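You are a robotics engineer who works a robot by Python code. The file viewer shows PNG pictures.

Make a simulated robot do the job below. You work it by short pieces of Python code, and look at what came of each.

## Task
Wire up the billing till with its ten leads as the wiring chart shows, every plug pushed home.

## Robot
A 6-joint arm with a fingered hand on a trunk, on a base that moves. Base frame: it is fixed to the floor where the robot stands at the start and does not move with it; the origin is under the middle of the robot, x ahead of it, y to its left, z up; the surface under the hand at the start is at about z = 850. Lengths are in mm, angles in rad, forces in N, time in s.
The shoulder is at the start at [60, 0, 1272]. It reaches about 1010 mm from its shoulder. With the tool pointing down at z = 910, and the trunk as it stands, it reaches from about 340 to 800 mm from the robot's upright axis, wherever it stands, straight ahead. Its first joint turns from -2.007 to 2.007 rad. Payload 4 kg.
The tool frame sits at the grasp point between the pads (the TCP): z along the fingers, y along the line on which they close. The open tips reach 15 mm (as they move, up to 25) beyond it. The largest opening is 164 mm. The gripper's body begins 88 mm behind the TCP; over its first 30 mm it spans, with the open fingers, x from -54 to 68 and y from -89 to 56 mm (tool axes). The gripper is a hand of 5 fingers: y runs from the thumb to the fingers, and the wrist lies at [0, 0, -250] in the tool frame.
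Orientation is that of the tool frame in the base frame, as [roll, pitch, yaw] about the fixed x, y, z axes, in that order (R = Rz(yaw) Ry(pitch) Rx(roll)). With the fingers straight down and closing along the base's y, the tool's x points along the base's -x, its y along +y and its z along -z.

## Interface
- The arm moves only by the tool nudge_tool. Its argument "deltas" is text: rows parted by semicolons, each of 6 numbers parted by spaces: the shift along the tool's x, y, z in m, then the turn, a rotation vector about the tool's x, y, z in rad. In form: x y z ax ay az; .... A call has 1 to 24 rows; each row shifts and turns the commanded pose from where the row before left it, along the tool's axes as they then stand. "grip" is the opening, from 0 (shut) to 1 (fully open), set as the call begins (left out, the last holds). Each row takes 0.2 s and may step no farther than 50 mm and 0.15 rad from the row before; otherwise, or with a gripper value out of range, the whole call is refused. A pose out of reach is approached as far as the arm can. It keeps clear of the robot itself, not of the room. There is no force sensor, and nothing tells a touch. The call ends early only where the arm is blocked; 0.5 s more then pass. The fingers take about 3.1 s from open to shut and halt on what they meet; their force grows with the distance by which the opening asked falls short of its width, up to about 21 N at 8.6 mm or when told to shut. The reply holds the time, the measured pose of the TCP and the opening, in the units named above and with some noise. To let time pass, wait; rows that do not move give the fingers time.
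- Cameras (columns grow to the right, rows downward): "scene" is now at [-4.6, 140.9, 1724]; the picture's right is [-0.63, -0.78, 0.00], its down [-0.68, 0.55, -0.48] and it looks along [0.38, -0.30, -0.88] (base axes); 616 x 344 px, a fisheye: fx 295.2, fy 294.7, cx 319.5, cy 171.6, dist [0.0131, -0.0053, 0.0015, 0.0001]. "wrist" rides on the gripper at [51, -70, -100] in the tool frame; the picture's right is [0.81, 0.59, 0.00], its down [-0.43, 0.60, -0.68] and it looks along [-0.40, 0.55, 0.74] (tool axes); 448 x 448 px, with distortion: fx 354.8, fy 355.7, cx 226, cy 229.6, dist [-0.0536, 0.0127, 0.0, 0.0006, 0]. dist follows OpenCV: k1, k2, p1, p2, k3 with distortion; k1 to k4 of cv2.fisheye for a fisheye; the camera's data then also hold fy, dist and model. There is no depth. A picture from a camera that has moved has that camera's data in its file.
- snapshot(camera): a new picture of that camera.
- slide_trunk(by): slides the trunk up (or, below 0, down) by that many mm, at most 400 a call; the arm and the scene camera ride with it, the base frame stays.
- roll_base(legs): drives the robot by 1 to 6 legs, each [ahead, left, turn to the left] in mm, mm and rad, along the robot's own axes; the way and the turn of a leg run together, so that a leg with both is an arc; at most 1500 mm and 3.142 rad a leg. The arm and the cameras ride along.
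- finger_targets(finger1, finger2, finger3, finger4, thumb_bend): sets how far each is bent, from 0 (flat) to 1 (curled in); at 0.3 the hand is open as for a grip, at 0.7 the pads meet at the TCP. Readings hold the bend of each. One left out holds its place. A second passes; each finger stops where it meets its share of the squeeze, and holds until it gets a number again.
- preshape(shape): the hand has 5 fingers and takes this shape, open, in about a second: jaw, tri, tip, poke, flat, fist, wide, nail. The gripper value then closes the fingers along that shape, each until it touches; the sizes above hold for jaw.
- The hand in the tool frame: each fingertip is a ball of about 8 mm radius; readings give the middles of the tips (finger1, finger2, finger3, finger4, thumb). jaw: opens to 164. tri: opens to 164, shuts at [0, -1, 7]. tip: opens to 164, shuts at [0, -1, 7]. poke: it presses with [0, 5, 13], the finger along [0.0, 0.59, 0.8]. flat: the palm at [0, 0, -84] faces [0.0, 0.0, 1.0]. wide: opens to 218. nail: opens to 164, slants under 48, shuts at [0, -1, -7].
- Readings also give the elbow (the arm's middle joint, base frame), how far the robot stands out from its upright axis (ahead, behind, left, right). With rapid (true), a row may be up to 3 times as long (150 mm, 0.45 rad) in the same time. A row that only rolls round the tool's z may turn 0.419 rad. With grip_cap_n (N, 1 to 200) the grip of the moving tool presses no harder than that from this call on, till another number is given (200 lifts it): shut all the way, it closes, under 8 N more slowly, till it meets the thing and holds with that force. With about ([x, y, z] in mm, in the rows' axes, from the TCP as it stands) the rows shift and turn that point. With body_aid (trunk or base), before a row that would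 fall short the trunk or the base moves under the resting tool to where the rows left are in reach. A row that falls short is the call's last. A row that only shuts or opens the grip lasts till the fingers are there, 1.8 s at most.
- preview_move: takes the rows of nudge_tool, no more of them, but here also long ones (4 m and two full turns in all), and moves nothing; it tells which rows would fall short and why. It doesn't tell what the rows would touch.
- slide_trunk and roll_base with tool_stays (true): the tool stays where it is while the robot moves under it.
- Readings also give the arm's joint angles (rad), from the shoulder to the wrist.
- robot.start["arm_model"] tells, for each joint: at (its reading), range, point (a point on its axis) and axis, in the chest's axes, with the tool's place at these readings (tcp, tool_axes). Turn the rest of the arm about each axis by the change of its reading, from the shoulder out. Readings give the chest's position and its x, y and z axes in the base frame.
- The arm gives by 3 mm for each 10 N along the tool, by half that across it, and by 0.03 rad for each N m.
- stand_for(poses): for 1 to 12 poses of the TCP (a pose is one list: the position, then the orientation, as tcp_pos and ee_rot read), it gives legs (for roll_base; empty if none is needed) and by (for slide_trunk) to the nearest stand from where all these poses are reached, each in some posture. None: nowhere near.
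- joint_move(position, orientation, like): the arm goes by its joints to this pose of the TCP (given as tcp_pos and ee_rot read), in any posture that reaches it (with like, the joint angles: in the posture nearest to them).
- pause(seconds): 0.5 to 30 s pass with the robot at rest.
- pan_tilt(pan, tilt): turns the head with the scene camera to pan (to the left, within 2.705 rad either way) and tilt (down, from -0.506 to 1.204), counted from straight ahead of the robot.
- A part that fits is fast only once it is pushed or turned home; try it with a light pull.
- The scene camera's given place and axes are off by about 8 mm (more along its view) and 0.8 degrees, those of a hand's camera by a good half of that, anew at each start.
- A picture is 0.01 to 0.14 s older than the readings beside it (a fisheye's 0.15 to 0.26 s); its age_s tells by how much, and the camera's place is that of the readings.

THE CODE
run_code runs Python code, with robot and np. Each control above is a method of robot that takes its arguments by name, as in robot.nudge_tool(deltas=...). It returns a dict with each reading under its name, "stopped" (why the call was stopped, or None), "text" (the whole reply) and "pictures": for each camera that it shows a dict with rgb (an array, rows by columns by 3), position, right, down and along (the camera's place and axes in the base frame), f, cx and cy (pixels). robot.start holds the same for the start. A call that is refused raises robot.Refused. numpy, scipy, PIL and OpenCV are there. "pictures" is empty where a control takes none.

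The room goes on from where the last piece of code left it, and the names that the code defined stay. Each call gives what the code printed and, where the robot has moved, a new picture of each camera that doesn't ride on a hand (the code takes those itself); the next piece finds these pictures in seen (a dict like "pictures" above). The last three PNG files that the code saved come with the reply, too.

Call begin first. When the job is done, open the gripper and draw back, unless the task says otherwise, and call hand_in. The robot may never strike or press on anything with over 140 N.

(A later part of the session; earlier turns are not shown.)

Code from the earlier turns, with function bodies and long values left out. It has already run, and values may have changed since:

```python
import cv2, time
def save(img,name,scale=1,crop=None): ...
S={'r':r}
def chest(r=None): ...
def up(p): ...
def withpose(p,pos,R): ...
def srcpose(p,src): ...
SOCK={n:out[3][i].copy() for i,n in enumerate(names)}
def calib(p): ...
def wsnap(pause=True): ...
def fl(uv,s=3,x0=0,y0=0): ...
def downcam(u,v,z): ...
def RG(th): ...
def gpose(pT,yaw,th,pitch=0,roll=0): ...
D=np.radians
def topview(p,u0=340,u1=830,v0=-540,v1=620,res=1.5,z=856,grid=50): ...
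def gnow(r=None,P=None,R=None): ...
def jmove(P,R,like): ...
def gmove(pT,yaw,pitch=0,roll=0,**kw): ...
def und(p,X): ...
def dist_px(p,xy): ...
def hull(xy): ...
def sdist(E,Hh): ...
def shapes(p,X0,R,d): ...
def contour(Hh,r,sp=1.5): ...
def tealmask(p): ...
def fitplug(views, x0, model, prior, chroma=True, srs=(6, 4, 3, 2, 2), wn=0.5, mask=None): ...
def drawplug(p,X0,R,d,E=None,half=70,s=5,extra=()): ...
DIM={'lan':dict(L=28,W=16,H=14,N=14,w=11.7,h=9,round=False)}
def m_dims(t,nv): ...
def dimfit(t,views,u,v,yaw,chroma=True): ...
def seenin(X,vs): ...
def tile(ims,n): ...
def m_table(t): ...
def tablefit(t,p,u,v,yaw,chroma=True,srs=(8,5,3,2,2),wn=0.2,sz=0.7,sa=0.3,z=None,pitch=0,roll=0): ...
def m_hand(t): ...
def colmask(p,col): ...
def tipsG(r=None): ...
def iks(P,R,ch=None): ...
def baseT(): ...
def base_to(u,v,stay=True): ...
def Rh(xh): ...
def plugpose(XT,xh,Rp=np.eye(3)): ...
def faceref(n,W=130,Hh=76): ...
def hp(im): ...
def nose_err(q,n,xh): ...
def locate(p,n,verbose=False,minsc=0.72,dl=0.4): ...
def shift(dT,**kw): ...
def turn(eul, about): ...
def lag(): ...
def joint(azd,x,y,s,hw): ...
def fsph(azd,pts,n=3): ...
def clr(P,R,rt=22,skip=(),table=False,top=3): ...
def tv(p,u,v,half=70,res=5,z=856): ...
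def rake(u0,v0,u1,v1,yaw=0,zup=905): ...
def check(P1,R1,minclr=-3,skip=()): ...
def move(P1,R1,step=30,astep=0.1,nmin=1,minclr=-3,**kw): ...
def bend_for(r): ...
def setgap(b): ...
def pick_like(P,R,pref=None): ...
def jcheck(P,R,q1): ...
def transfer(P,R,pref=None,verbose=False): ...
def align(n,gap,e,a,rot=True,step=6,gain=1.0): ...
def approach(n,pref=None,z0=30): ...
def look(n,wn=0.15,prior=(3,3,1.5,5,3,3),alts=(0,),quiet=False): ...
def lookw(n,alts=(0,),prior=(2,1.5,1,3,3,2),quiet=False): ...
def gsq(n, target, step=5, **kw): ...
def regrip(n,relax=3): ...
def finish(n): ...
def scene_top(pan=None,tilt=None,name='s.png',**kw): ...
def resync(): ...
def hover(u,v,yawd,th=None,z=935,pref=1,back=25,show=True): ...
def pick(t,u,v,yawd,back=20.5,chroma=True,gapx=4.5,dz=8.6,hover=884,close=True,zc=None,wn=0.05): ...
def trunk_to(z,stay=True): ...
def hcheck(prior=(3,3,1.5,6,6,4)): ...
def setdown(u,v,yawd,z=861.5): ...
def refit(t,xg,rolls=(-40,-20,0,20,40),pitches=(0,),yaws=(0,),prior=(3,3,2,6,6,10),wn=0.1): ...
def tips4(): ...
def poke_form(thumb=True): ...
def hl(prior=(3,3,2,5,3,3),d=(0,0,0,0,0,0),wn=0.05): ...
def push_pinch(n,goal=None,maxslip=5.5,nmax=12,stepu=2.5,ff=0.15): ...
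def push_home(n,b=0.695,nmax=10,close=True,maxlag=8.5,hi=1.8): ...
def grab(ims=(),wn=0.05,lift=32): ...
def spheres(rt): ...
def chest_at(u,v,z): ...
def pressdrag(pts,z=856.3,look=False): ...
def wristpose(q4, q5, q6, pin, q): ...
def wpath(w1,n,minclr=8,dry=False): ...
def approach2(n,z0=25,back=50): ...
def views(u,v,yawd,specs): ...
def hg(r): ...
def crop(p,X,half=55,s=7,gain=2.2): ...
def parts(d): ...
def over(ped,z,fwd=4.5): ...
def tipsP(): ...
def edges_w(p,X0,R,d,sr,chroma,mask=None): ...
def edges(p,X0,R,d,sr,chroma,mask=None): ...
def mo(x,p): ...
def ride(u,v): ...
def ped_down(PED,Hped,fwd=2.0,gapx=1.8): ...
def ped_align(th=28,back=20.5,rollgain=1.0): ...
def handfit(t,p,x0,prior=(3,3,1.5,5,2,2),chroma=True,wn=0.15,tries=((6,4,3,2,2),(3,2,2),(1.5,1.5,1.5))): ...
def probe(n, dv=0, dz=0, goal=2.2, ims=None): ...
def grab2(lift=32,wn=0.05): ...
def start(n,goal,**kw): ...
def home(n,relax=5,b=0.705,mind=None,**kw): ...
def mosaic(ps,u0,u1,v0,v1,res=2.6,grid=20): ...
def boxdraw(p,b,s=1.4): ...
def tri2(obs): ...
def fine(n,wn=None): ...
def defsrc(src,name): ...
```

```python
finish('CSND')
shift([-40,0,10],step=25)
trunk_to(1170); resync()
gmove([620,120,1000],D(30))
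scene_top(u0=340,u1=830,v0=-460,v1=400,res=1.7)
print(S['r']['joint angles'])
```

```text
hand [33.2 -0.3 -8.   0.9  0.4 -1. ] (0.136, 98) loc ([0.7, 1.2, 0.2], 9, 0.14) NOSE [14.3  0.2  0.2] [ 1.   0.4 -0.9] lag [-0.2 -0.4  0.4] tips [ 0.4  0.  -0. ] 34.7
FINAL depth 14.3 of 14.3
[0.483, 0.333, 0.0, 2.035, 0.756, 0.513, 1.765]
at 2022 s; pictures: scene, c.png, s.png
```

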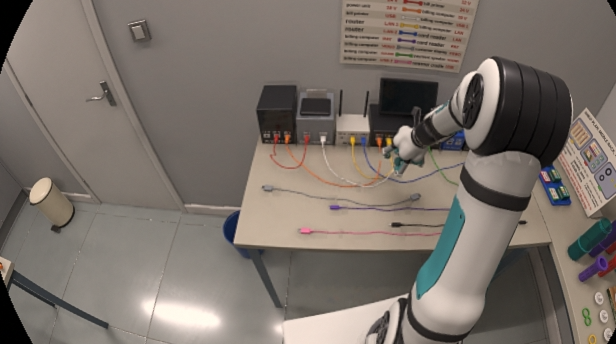

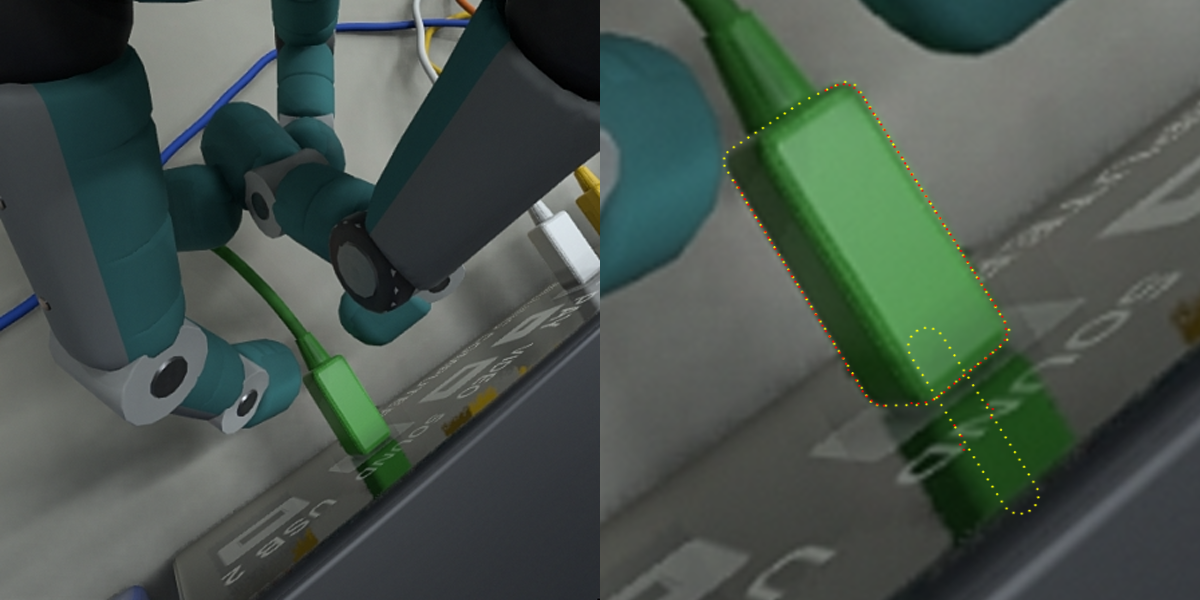

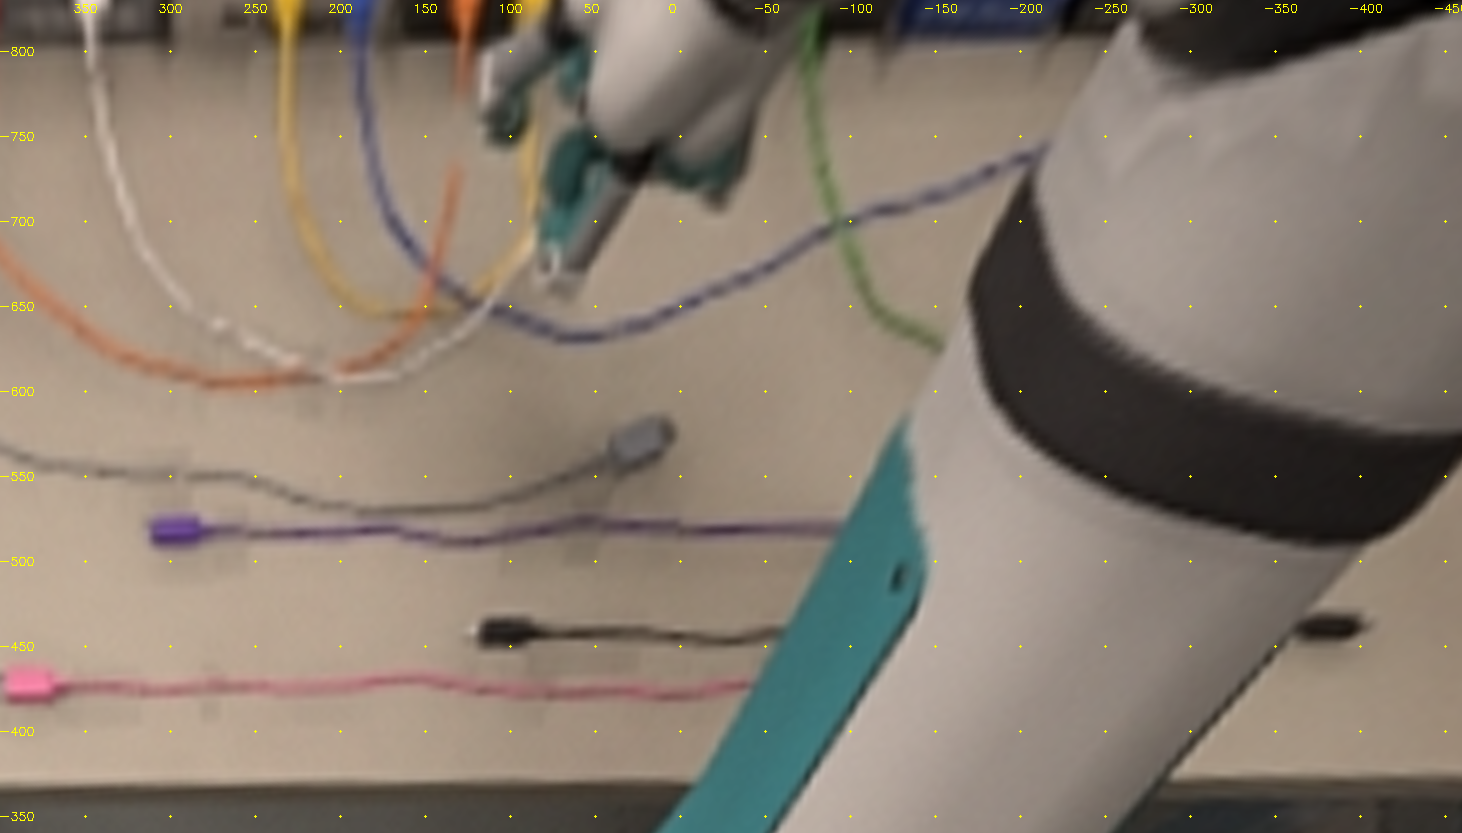

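```python
gmove([680,-100,980],D(5)); gmove([735,-235,945],D(0)); setgap(0.55); print(S['r']['joint angles'])
p1=wsnap(); gmove([700,-170,945],D(0)); p2=wsnap()
save(mosaic([p1,p2],620,810,-330,-90,res=4.5,grid=10),'a.png')
for u,v,yw in ((762,-272,-62),(740,-265,-40)):
    yaw=D(yw); print(clr(*gpose([u-20.5*np.cos(yaw),v-20.5*np.sin(yaw),860],yaw,D(29)),rt=20))
```

```text
[0.876, 0.939, 0.0, 1.166, 0.473, 0.675, 2.192]
[(1.3, 'f4', 'K'), (2.8, 'f4', 'D'), (36.4, 'palm', 'K')]
[(44.1, 'f4', 'K'), (46.5, 'f4', 'D'), (68.7, 'th', 'D')]
at 2030 s; pictures: scene, a.png
```

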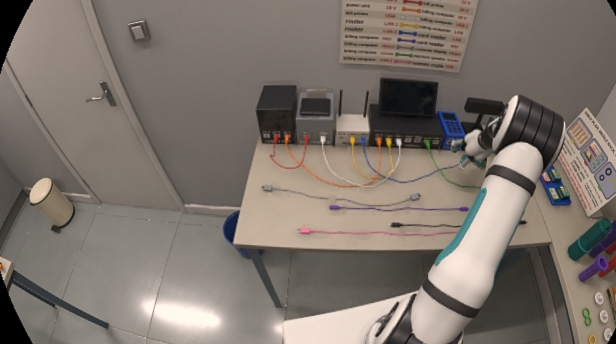

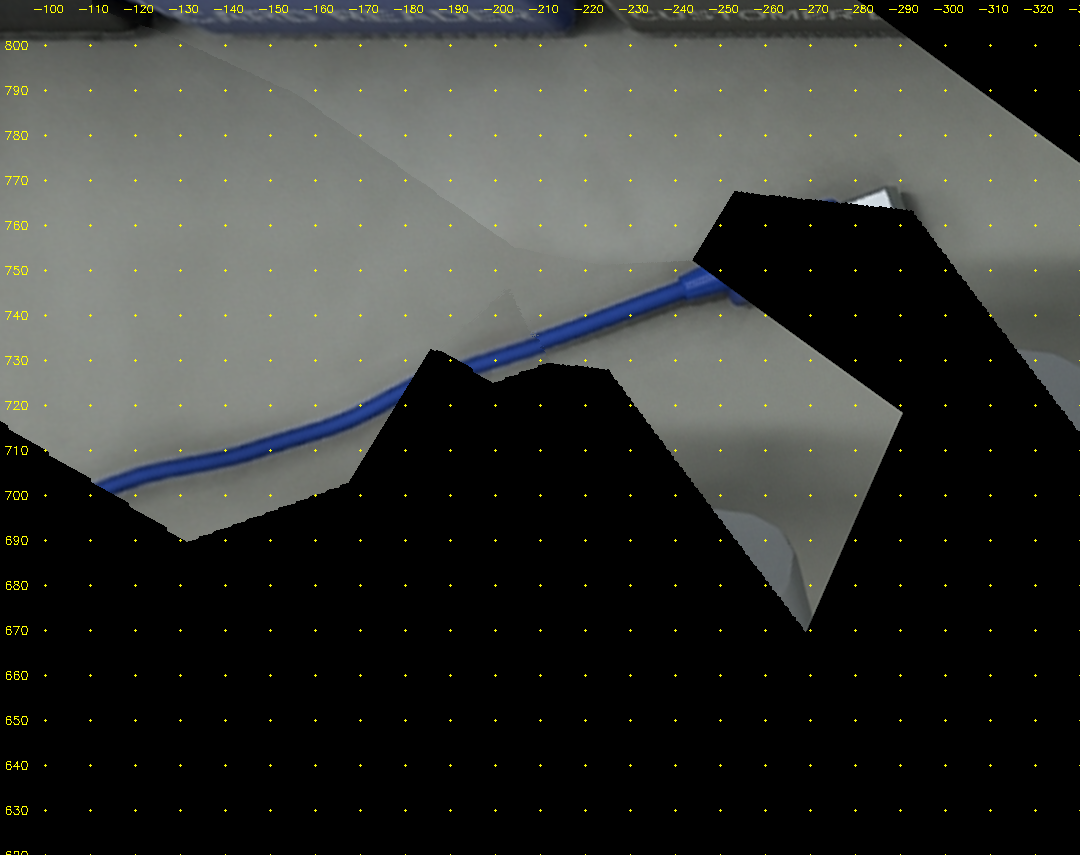

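```python
gmove([750,-225,920],0)
rake(767,-228,680,-215,yaw=0,zup=905)
setgap(0.55); gmove([690,-240,930],D(0)); p=wsnap(); save(tv(p,710,-240,70,5),'a.png')
```

```text
at 2045 s; pictures: scene, a.png
```

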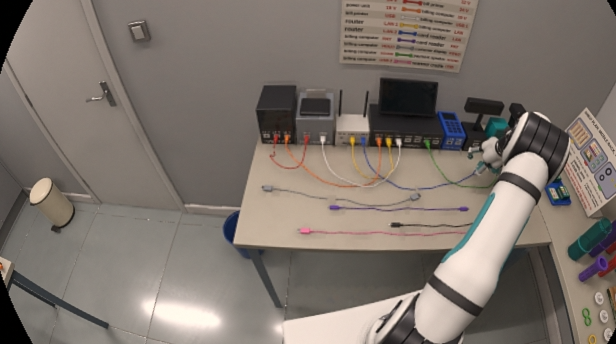

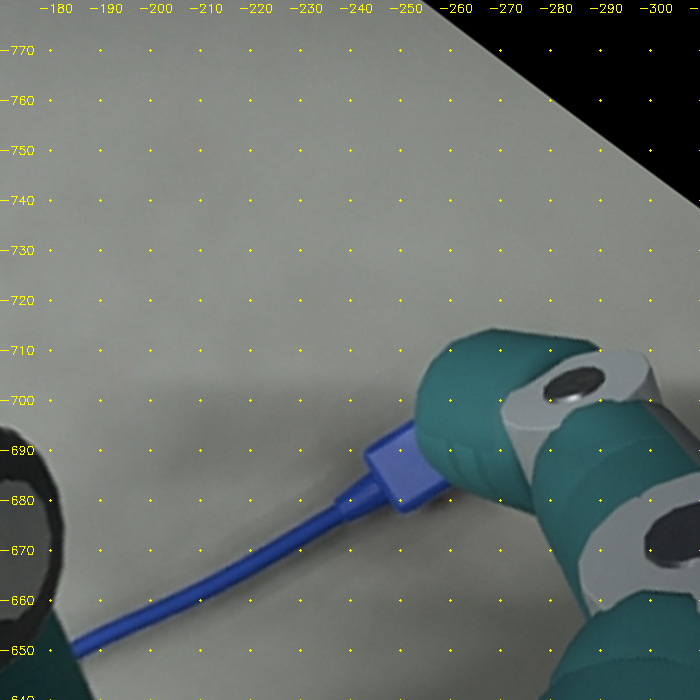

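```python
gmove([660,-200,975],0)
ride(2,110)
hover(699,-270,-57,th=29,z=945,pref=1,show=True)
print(S['r']['joint angles'])
```

```text
base (array([  2.092, 109.832]), 0.004) [0.902, 0.675, 0.0, 1.562, 0.578, 0.569, 2.046]
clear at pick [(9.0, 'c2', 'table'), (9.0, 'c3', 'table')]
to [ 0.7   0.77  0.    1.47 -0.54  0.52 -2.17] (78.6, 'f4', 'K') 938 
[0.696, 0.771, 0.0, 1.473, -0.536, 0.52, -2.171]
at 2056 s; pictures: scene, a.png
```

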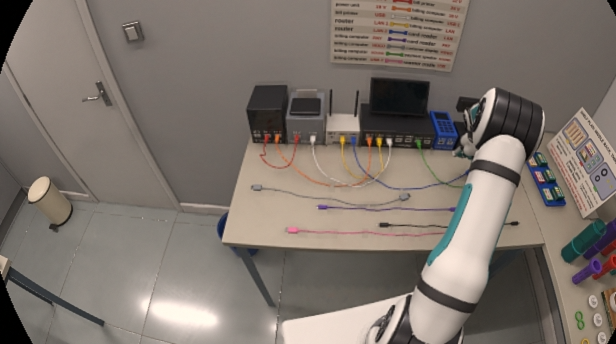

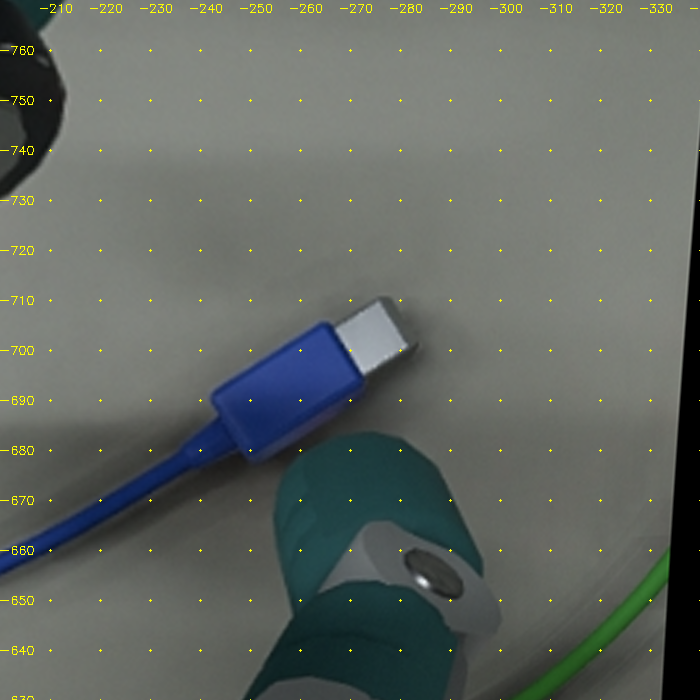

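```python
pick('lan',698,-270,-57,back=20.5,dz=9.2,gapx=2.5,close=False,chroma=True,wn=0.1)
```

```text
table [ 697.1 -269.6  857.1  -57.7    0.     0. ] (169, 0.153)
low [ 21.8   0.8 -15.3   0.1   0.   -0. ] (157, 0.166, 78)
down 860.3 [20.2 -0.4 -2.1  0.2  0.   0. ] (175, 0.161, 93) [[1.5, -18.6, 0.8], [0.2, 19.3, 1.3]]
at 2063 s; pictures: scene, b.png
```

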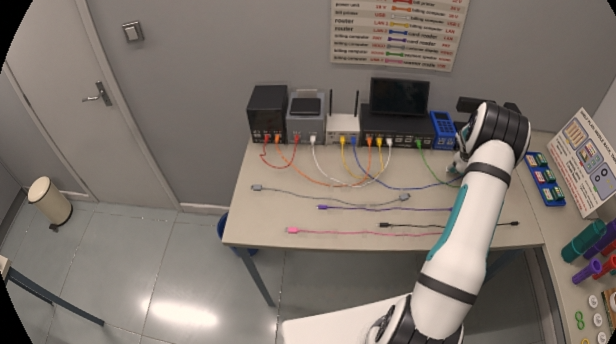

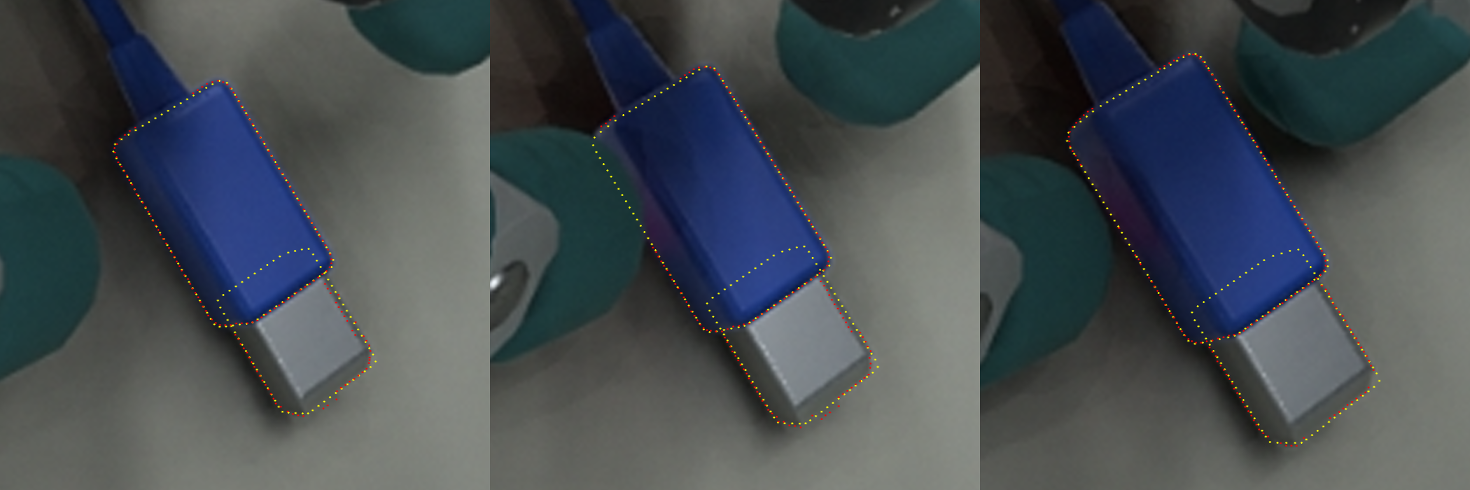

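```python
shift([-0.5,0.8,-0.3],step=2)
grab2(36,0.1)
```

```text
refit [15.6 -0.9 -2.4  0.2  3.7  2.3] (142, 0.126, 66) [[-4.2, -13.2, 0.8], [-4.6, 13.4, 1.7]]
[[-20.1, -12.1, 2.5], [-20.4, 14.5, 2.3]]
at 2070 s; pictures: scene, a.png
```

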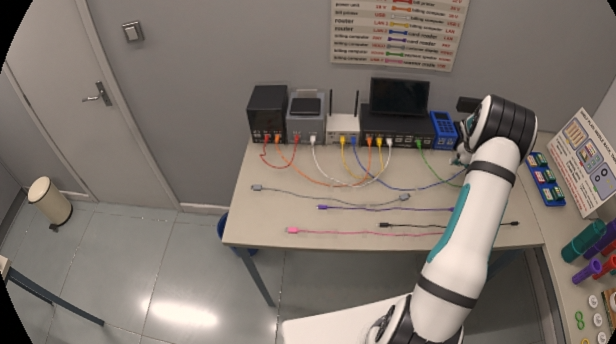

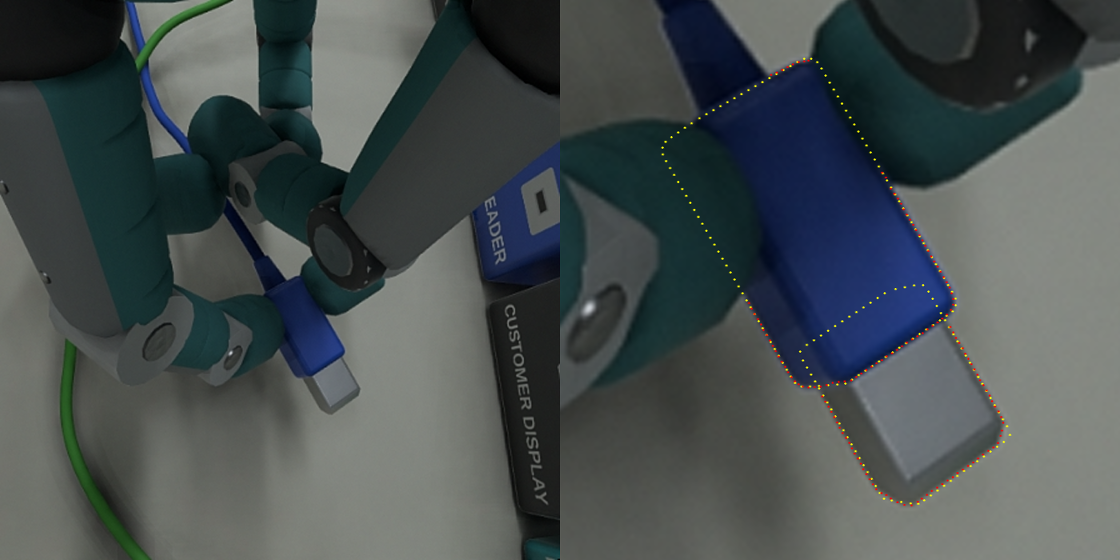

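```python
def flipto(yawd):
    q=np.array(S['r']['joint angles']); assert q[5]>0; sg=np.sign(q[6]); o=gnow(P=S['cmd'][0],R=S['cmd'][1])[0]
    tg=[s for s in iks(*gpose(o,D(yawd),S['th'])) if s[5]<0 and s[4]*sg>0][0]; print('from',q[4:],'target',tg.round(2))
    s0=q[4]+q[6]; s1=tg[4]+tg[6]; q4=sg*max(abs(q[4]),0.55)
    wpath([q4,-0.06,s0-q4],max(5,int(abs(q[5])/0.06)))
    sm=0.6*s0+0.4*s1; wpath([2.0*sg,-0.12,sm-2.0*sg],12)
    wpath(tg[4:],8); print(gnow())
gmove([705,-200,912],D(-38),step=12); print(S['r']['joint angles'])
flipto(-3)
im=hl(wn=0.1); print(tipsP())
```

```text
[0.675, 0.782, 0.0, 1.557, -0.367, 0.326, -2.583]
from [-0.367  0.326 -2.583] target [ 0.8   0.8   0.    1.51 -2.56 -0.44 -0.98]
end [ 0.73  0.74  0.    1.73 -0.55 -0.06 -2.4 ] [-36. -11.   9.] (46.1, 'c2', 'table') 5
[0.726, 0.745, 0.0, 1.731, -0.48, -0.063, -2.468] None
end [ 0.76  0.75  0.    1.69 -2.   -0.12 -1.19] [-23.  -9.   3.] (46.0, 'c2', 'table') 12
[0.754, 0.75, 0.0, 1.688, -1.965, -0.113, -1.215] None
end [ 0.8   0.8   0.    1.51 -2.56 -0.44 -0.98] [-3. -0.  0.] (52.6, 'c2', 'table') 8
[0.801, 0.805, 0.0, 1.513, -2.56, -0.433, -0.979] None
(array([ 704.599, -199.188,  911.005]), array([-3.048, -0.026,  0.057]))
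hand [15.9 -1.2 -1.8 -0.5  3.5  2.4] (0.148, 68) [[-4.2, -13.2, 0.8], [-4.6, 13.4, 1.7]] tips over centre 1.8 gap 26.6 z 911.6
[[-20.1, -12.1, 1.9], [-20.8, 14.5, 1.6]]
at 2078 s; pictures: scene
```

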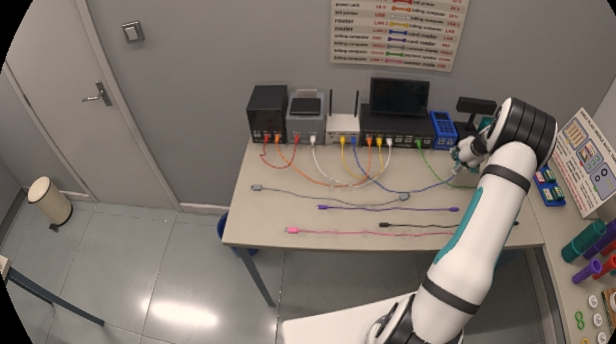

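```python
gmove([715,-165,918],D(0),step=12)
cp,cR=chest()
for dz in (0,-60,-110):
    print(dz,[s.round(2).tolist() for s in iks(*plugpose(SOCK['KLAN'],S['xh']),(cp+[0,0,dz],cR))])
trunk_to(1080); resync(); print(S['r']['joint angles'])
start('KLAN',13-4.8)
```

```text
0 [[0.69, 0.93, 0.0, 1.34, 0.56, 0.39, 2.22], [0.69, 0.93, 0.0, 1.34, -2.59, -0.39, -0.92]]
-60 [[0.69, 0.83, 0.0, 1.35, 0.46, 0.46, 2.32], [0.69, 0.83, 0.0, 1.35, -2.68, -0.46, -0.82]]
-110 [[0.69, 0.76, 0.0, 1.34, 0.4, 0.54, 2.4], [0.69, 0.76, 0.0, 1.34, -2.74, -0.54, -0.75]]
[0.752, 0.653, 0.0, 1.522, -2.695, -0.564, -0.831]
hand [15.9 -1.1 -1.7 -0.3  3.2  2.3] (144, 0.137, 68)
hand [15.9 -1.2 -1.8 -0.4  3.6  2.5] (0.141, 69) loc ([-0.7, 0.6, 0.1], 7, 0.18) NOSE [-19.6   0.4   0.2] [-0.   0.3  0.3] lag [-0.4 -0.5 -0.2] tips [-4.4  0.1  1.3]
hand [15.9 -1.2 -1.8 -0.5  3.7  2.6] (0.135, 69) loc ([0.2, 1.6, -0.6], 10, 0.19) NOSE [-10.8  -0.2  -0.4] [-0.2  0.4 -0.1] lag [ 0.4 -0.4 -0. ] tips [-4.4  0.1  1.3]
hand [15.9 -1.2 -1.8 -0.4  3.8  2.4] (0.134, 70) loc ([-0.0, 1.5, 0.4], 8, 0.2) NOSE [-1.8  1.2  0.5] [-0.1  0.6 -0.3] lag [-0.3 -1.5 -0.6] tips [-4.4  0.1  1.3]
hand [15.9 -1.2 -1.9 -0.4  3.7  2.4] (0.133, 70) loc ([-0.8, 2.0, 0.5], 8, 0.21) NOSE [-2.  -0.3 -0.4] [-0.1  0.5 -0.3] lag [-0.3 -1.2 -0.2] tips [-4.4  0.1  1.3]
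[0.695, 0.768, 0.0, 1.407, -2.697, -0.473, -0.812]
hand [15.9 -1.2 -1.8 -0.4  3.4  2.4] (0.142, 70) loc ([0.2, 1.5, 1.0], 8, 0.23) NOSE [-0.   0.3  0.6] [-0.1  0.1 -0.3] lag [ 0.3 -1.6 -0.8] tips [-4.4  0.1  1.3]
hand [15.9 -1.1 -1.6 -0.4  2.9  2.3] (0.13, 70) loc ([0.6, 1.6, 0.2], 8, 0.22) NOSE [ 1.7 -0.4  0.4] [-0.  -0.4 -0.4] lag [ 1.  -1.  -0.4] tips [-4.4  0.1  1.3]
hand [15.2 -1.2 -1.7 -0.4  2.7  2.4] (0.129, 69) loc ([-0.6, 1.4, 1.2], 8, 0.22) NOSE [ 3.  -0.   0.6] [-0.1 -0.5 -0.2] lag [ 1.5 -1.4 -0.3] tips [-5.3  0.3  1.4]
hand [14.2 -0.9 -1.8  0.4  2.6  2.4] (0.143, 67) loc ([-0.2, 2.2, 0.1], 8, 0.21) NOSE [3.9 0.1 0.4] [ 0.7 -0.5 -0.3] lag [ 2.2 -1.1  0.2] tips [-6.   0.4  1.2]
hand [13.7 -1.2 -2.3 -0.6  3.8  2.4] (0.142, 66) loc ([-0.0, 1.2, 0.3], 8, 0.21) NOSE [6.6 0.1 0.5] [-0.3  0.6 -0.4] lag [ 1.4 -1.5 -0.3] tips [-6.1 -0.2  1.2]
hand [12.4 -1.1 -2.6 -0.5  4.4  2.5] (0.161, 64) loc ([-0.3, 1.7, -0.0], 8, 0.22) NOSE [ 7.2 -0.   0.9] [-0.2  1.3 -0.2] lag [ 2.1 -1.3 -1.2] tips [-6.1 -0.2  1.1]
hand [11.6 -1.  -2.5 -0.1  3.8  2.4] (0.16, 64) loc ([-0.2, 1.4, -0.5], 7, 0.2) NOSE [ 7.7  0.3 -0. ] [ 0.3  0.7 -0.3] lag [ 2.2 -1.5 -0.3] tips [-7.6  0.6  1. ]
hand [11.2 -1.  -2.5 -0.2  3.9  2.5] (0.142, 63) loc ([-0.2, 1.4, -0.5], 7, 0.2) NOSE [7.7 0.3 0.1] [ 0.2  0.8 -0.2] lag [ 3.3 -1.4 -0.6] tips [-7.6  0.6  1. ]
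slip 1.5
at 2098 s; pictures: scene, a.png, b.png
```

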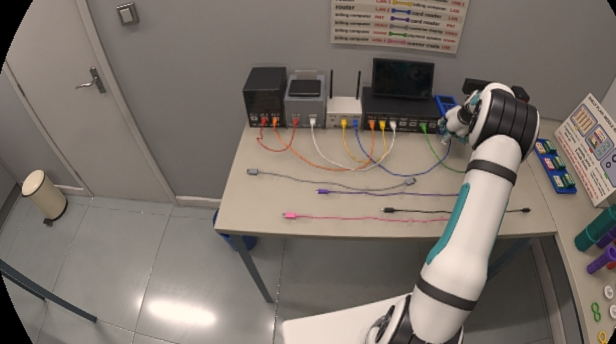

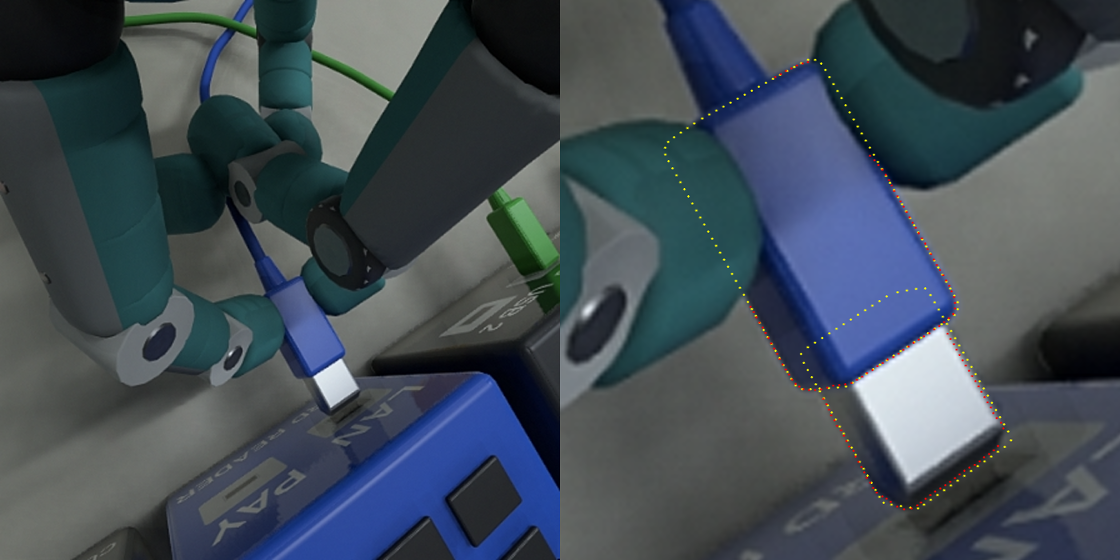

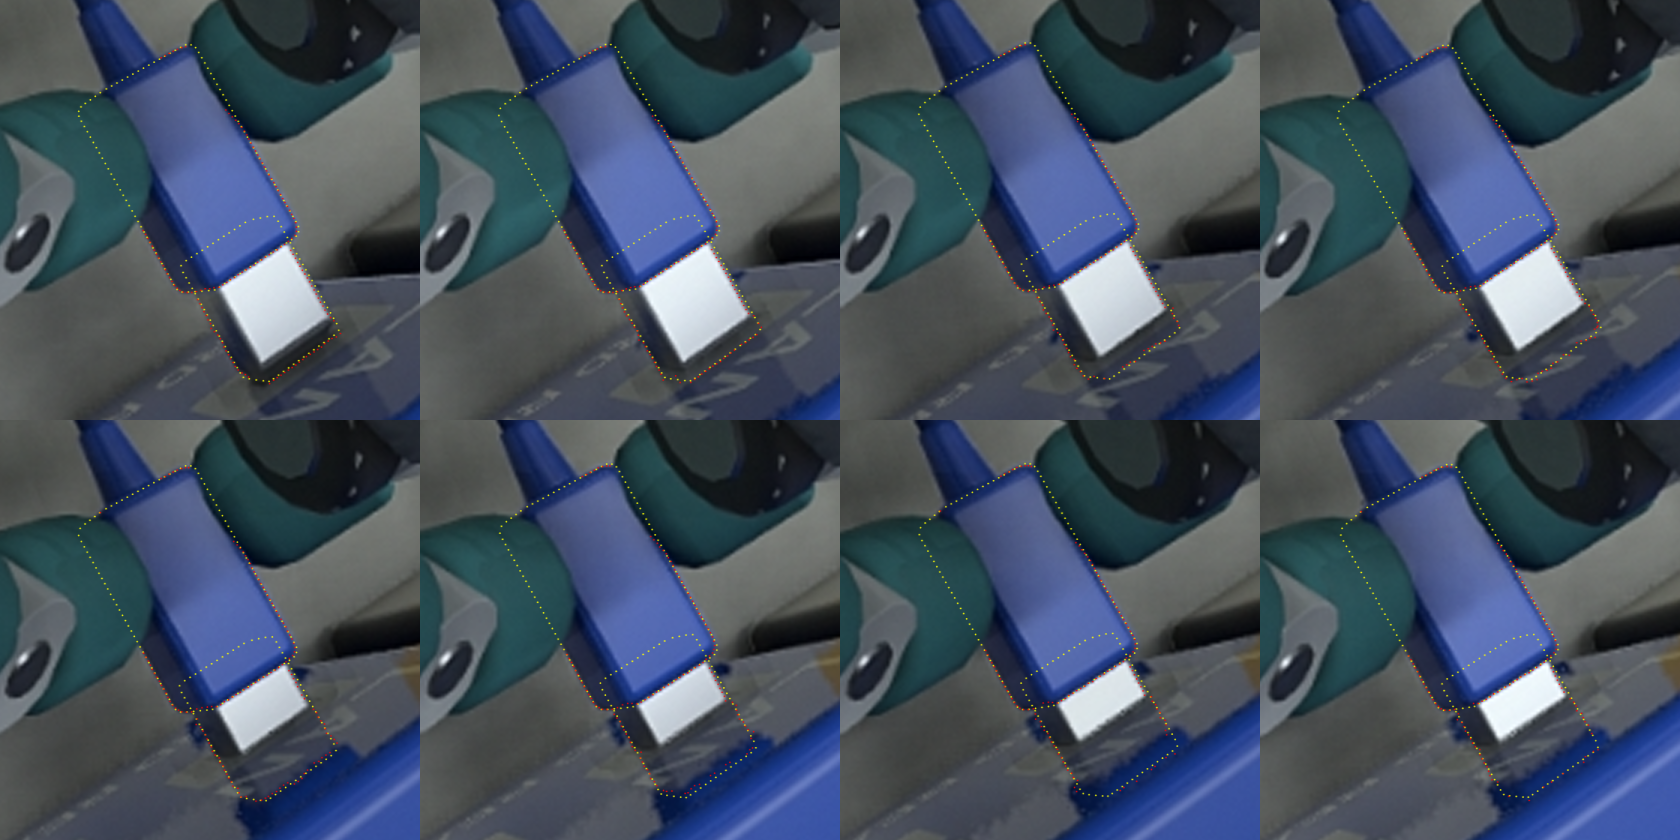

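```python
home('KLAN',relax=5,b=0.70)
```

```text
hand [20.8 -1.8 -2.7 -0.8  2.5  2.4] (0.148, 90) loc ([-0.1, 1.7, 0.2], 8, 0.17) NOSE [8.  0.1 0.5] [-0.4 -0.7 -0.4] lag [-0.3 -2.  -0.2] tips [ 0.8 -0.5  1.5] 35.3
hand [36.7  1.   0.  -0.5 -0.4 -0.7] (0.141, 121) loc ([-0.3, 0.8, 0.4], 7, 0.2) NOSE [8.2 0.1 0. ] [-0.6 -0.8 -0.3] lag [-0.8 -1.4  0. ] tips [0.5 0.2 1.5] 34.0
hand [37.2  0.7 -0.4  1.1 -2.   0.3] (0.142, 119) loc ([-0.5, 1.5, 0.5], 6, 0.18) NOSE [8.  0.1 0.2] [ 1.  -2.4  0.6] lag [-0.1 -1.3 -0.1] tips [-1.6  1.2 -1.1] 18.6
hand [33.1  1.2 -0.2  1.4 -2.   0.7] (0.133, 110) loc ([0.0, 1.8, 0.7], 7, 0.17) NOSE [7.9 0.1 0.3] [ 1.4 -2.2  1.1] lag [ 1.2 -1.3  0. ] tips [-3.   2.1 -1.5] 18.1
hand [31.8  0.7 -0.6  3.6 -2.5  0.1] (0.132, 104) loc ([-0.4, 1.6, 0.4], 7, 0.15) NOSE [8.2 0.3 0.1] [ 3.5 -2.6  0.5] lag [ 2.6 -1.2  0.9] tips [-1.6 -1.4 -0.4] 17.8
hand [29.9  1.1 -1.9  0.9 -2.8  0.6] (0.138, 102) loc ([0.1, 1.1, 0.3], 7, 0.16) NOSE [8.8 0.3 0.4] [ 0.9 -2.8  0.9] lag [ 3.2 -0.6  0.6] tips [-4.8  1.7 -2.1] 17.4
hand [28.7 -0.3 -3.5  4.  -2.8  0.3] (0.145, 97) loc ([-0.1, 0.9, -0.1], 8, 0.17) NOSE [9.8 0.5 0.3] [ 4.  -2.7  0.6] lag [ 3.9 -1.2  0.4] tips [-5.5 -2.2 -2. ] 16.7
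hand [28.7 -1.1 -4.2  3.2 -2.1  0.1] (0.135, 95) loc ([-0.8, 1.1, 0.6], 8, 0.19) NOSE [12.5  0.6  0. ] [ 3.1 -2.   0.5] lag [ 4.2 -1.5  0.1] tips [-5.  -3.1 -1.5] 14.8
hand [28.4 -1.5 -3.9  2.4 -2.6  0.2] (0.138, 95) loc ([-0.4, 1.5, 0.3], 8, 0.19) NOSE [12.6  0.4  0.2] [ 2.2 -2.5  0.6] lag [ 5.7 -1.2  0.7] tips [-5.7 -2.6 -1.9] 15.7
2
at 2113 s; pictures: scene, a.png, b.png
```

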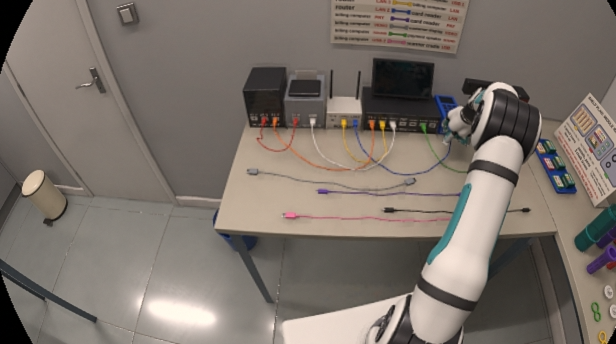

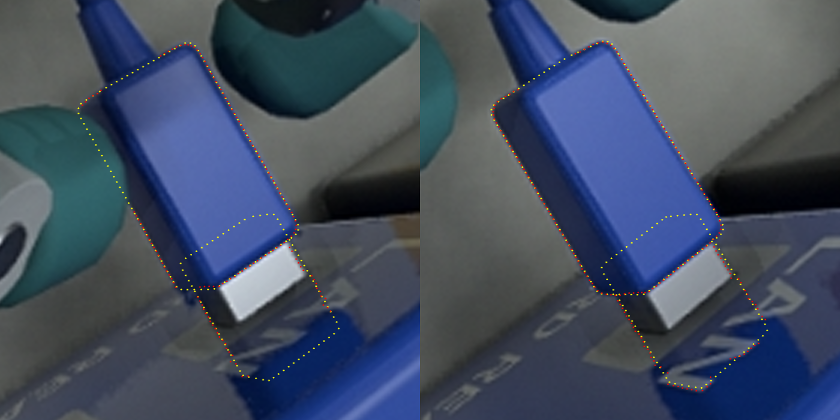

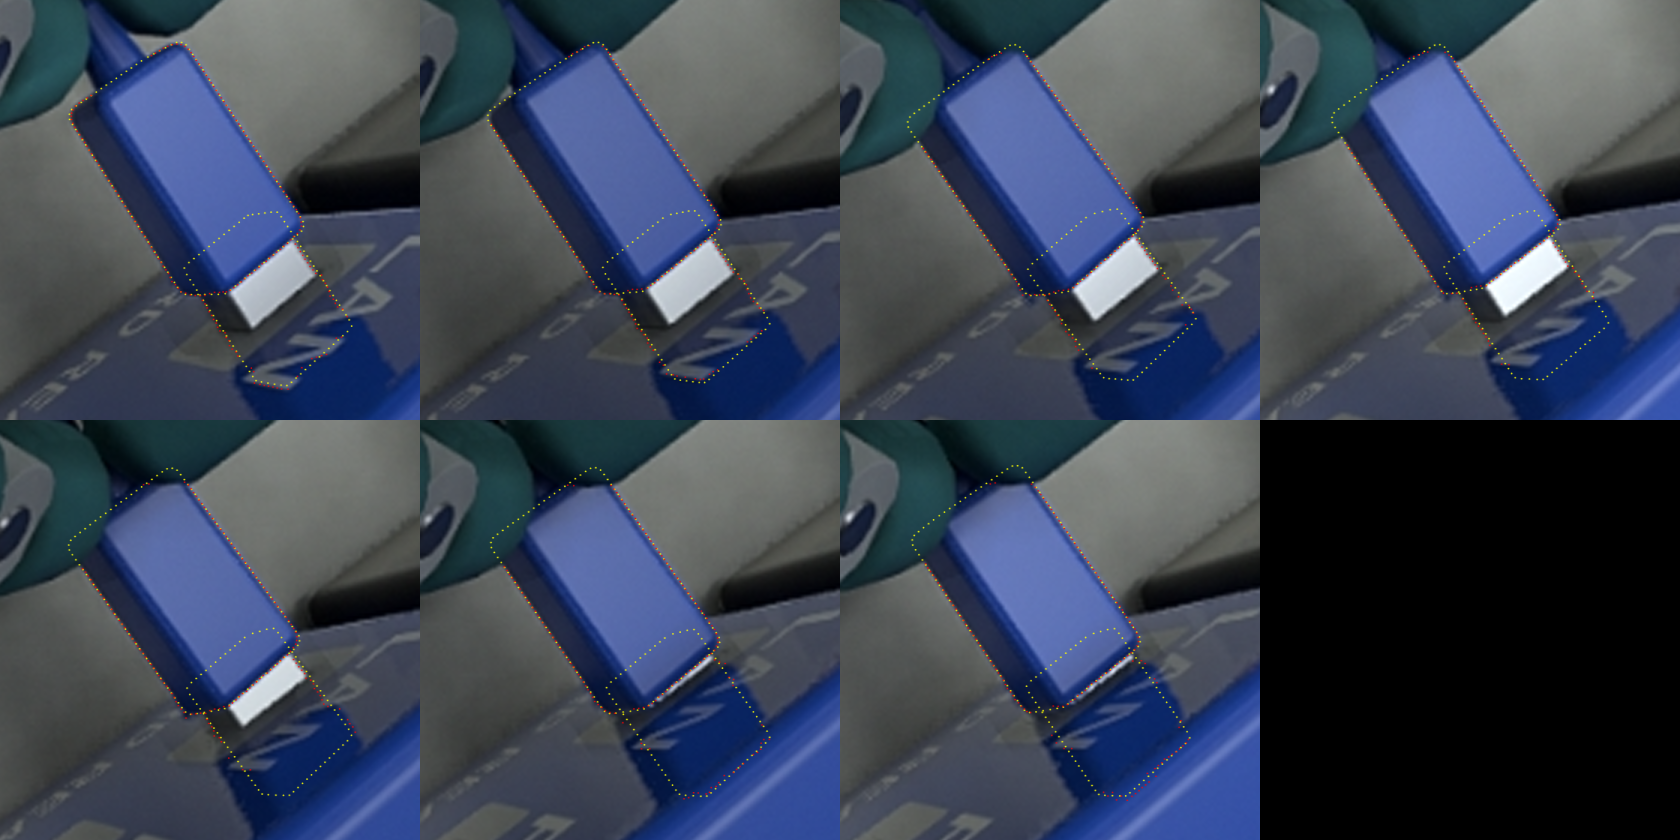

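```python
ims=[]
for d in ([0.5,1.0,1.5],[1.5,0.6,1.0],[1.2,0.3,0.3]):
    shift(d,step=2,minclr=-5); e,a=lookw('KLAN'); ims.append(S['im'])
    if lag()[0][0]>8: break
save(np.hstack(ims),'b.png',0.7)
```

```text
hand [28.1 -2.2 -5.1  1.  -1.   0.6] (0.114, 99) loc ([-0.2, 1.1, 0.1], 8, 0.19) NOSE [13.   0.4 -0.3] [ 0.9 -0.8  1. ] lag [ 5.5 -1.1  1. ] tips [-6.4 -2.6 -1.7] 15.6
hand [27.4 -2.4 -6.1  0.7 -0.5  0.3] (0.124, 97) loc ([-0.3, 2.0, 0.6], 8, 0.19) NOSE [13.1  0.4 -0.4] [ 0.6 -0.3  0.8] lag [ 6.2 -0.8  0.9] tips [-6.8 -3.1 -2.4] 16.5
hand [26.5 -2.6 -6.3  0.5 -0.5  0.8] (0.111, 97) loc ([-0.3, 1.5, 0.6], 8, 0.17) NOSE [13.1  0.3 -0.3] [ 0.4 -0.2  1.1] lag [ 6.6 -0.7  0.9] tips [-7.3 -3.3 -2.1] 16.1
at 2116 s; pictures: scene, b.png
```

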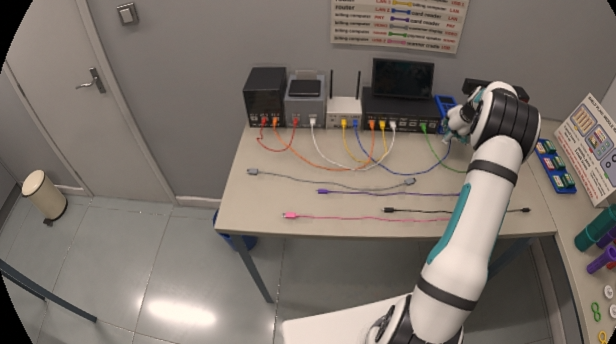

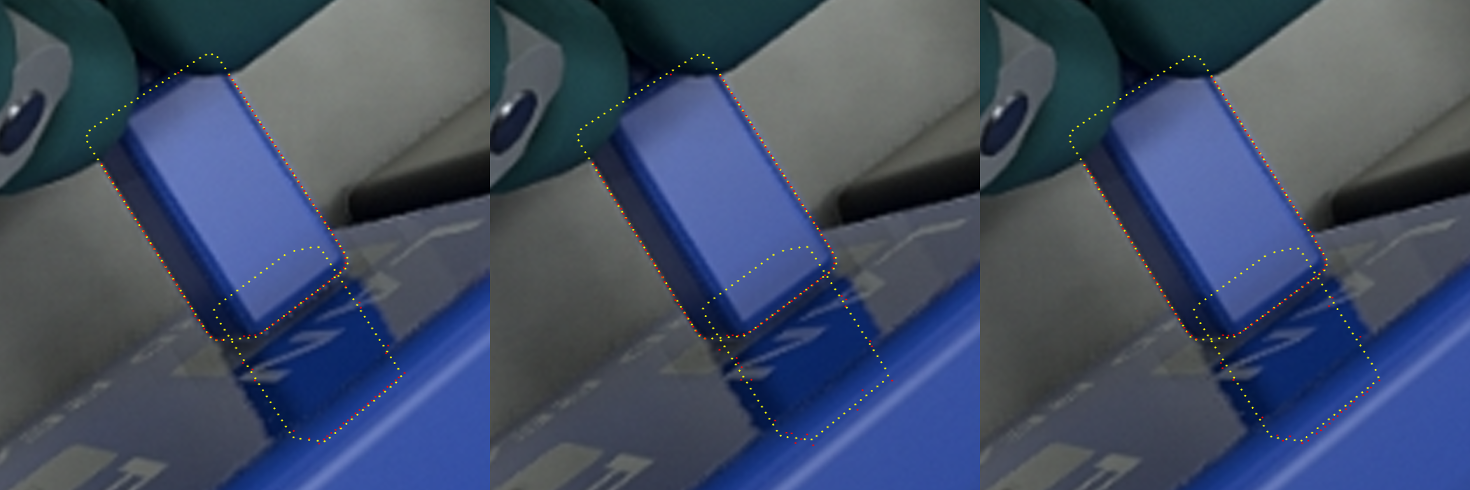

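```python
finish('KLAN')
shift([-40,0,10],step=25)
trunk_to(1170); resync()
gmove([620,-300,1000],D(0))
scene_top(u0=340,u1=830,v0=-460,v1=620,res=1.4)
print(S['r']['joint angles'])
```

```text
hand [ 32.5  -2.8 -12.4   0.3   0.5   0.5] (0.117, 102) loc ([0.1, 1.3, 0.9], 8, 0.17) NOSE [13.2  0.4 -0.2] [0.2 0.2 0.8] lag [-0.4 -1.   0.1] tips [0.7 0.6 0.8] 35.2
FINAL depth 13.2 of 13.0
[1.03, 0.663, 0.0, 1.508, -2.566, -0.677, -1.18]
at 2128 s; pictures: scene, c.png, s.png
```

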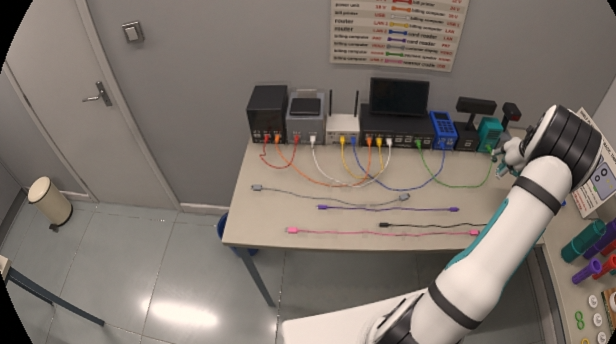

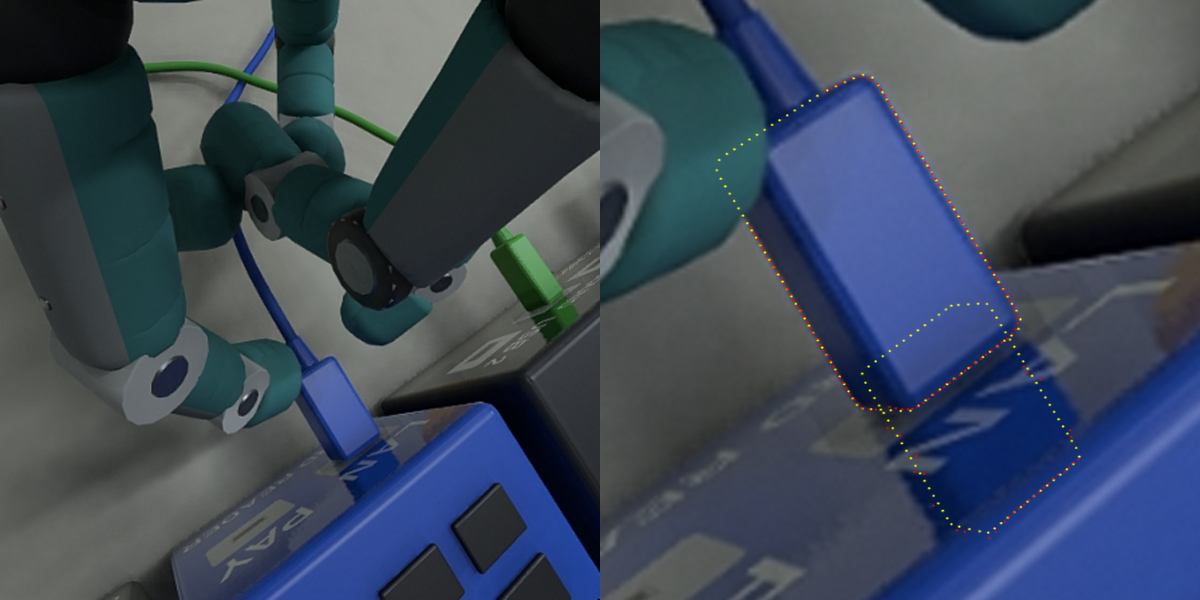

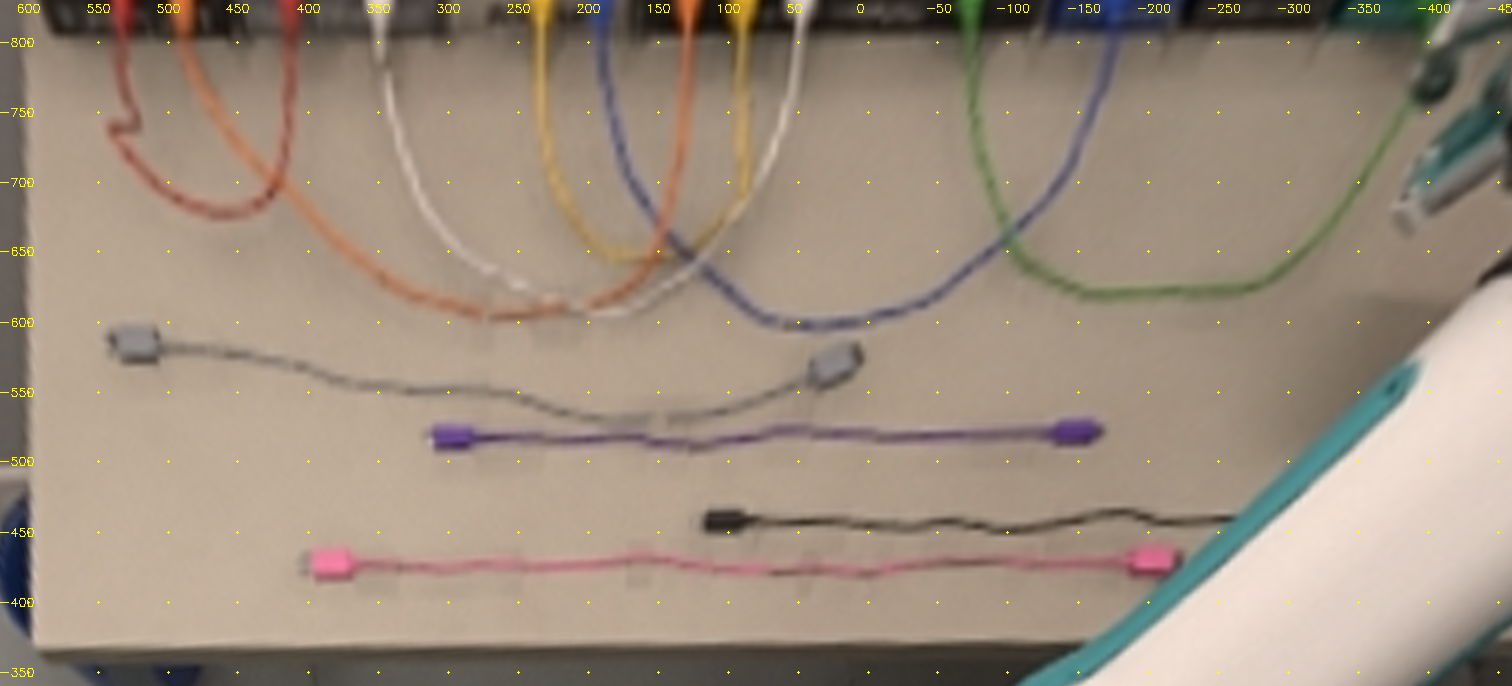

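```python
hover(458,-398,-90,th=29,z=950,pref=1,show=False); print(S['r']['joint angles'])
def pedfit(t,u,v,yawd,handyawd,chroma,wn=0.3):
    opp=np.cos(D(yawd-handyawd))<0; yaw=D(handyawd); fw=np.array([np.cos(yaw),np.sin(yaw),0]); L=DIM[t]['L']
    F=np.array([u,v,888.])+(L*fw if opp else 0)
    gmove(F-27*fw+np.array([fw[1],-fw[0],0])*4,yaw,step=20); setgap(0.58); p=wsnap(); S['p']=p; best=None
    for srs in ((8,5,3,2,2),(4,3,2,2)):
        o=tablefit(t,p,u,v,yawd,chroma,srs,wn=wn)
        if best is None or o[2][1]<best[2][1]: best=o
    x,im,st=best; x=x.copy(); print('ped',x.round(1),st); save(np.hstack([cv2.resize(up(p),(700,700)),im]),'a.png',0.7)
    if opp: x[:2]-=L*np.array([np.cos(D(x[3])),np.sin(D(x[3]))]); x[3]=(x[3]+360)%360-180
    return x
PED=pedfit('bar',458,-398,-90,-90,False)
gmove([500,-200,920],D(-90))
pick('pay',518,-162,-90,back=20.5,dz=7.6,gapx=2.2,close=False,chroma=True,wn=0.1)
```

```text
clear at pick [(9.0, 'c2', 'table'), (9.0, 'c3', 'table')]
to [ 1.    0.6   0.    1.77 -0.76  0.54 -1.7 ] (100.0, 'c2', 'table') 950 
[0.997, 0.595, 0.0, 1.77, -0.754, 0.546, -1.707]
ped [ 457.4 -398.2  856.2  -89.6    0.     0.1] (124, 0.17)
table [ 518.7 -163.9  855.1  -89.4    0.     0. ] (98, 0.148)
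low [ 20.4  -0.4 -15.9  -0.1   0.   -0. ] (97, 0.162, 55)
down 858.3 [20.8 -0.9 -3.4 -0.3  0.   0. ] (118, 0.15, 71) [[1.1, -16.3, 0.6], [0.3, 17.7, 0.4]]
at 2145 s; pictures: scene, a.png, b.png
```

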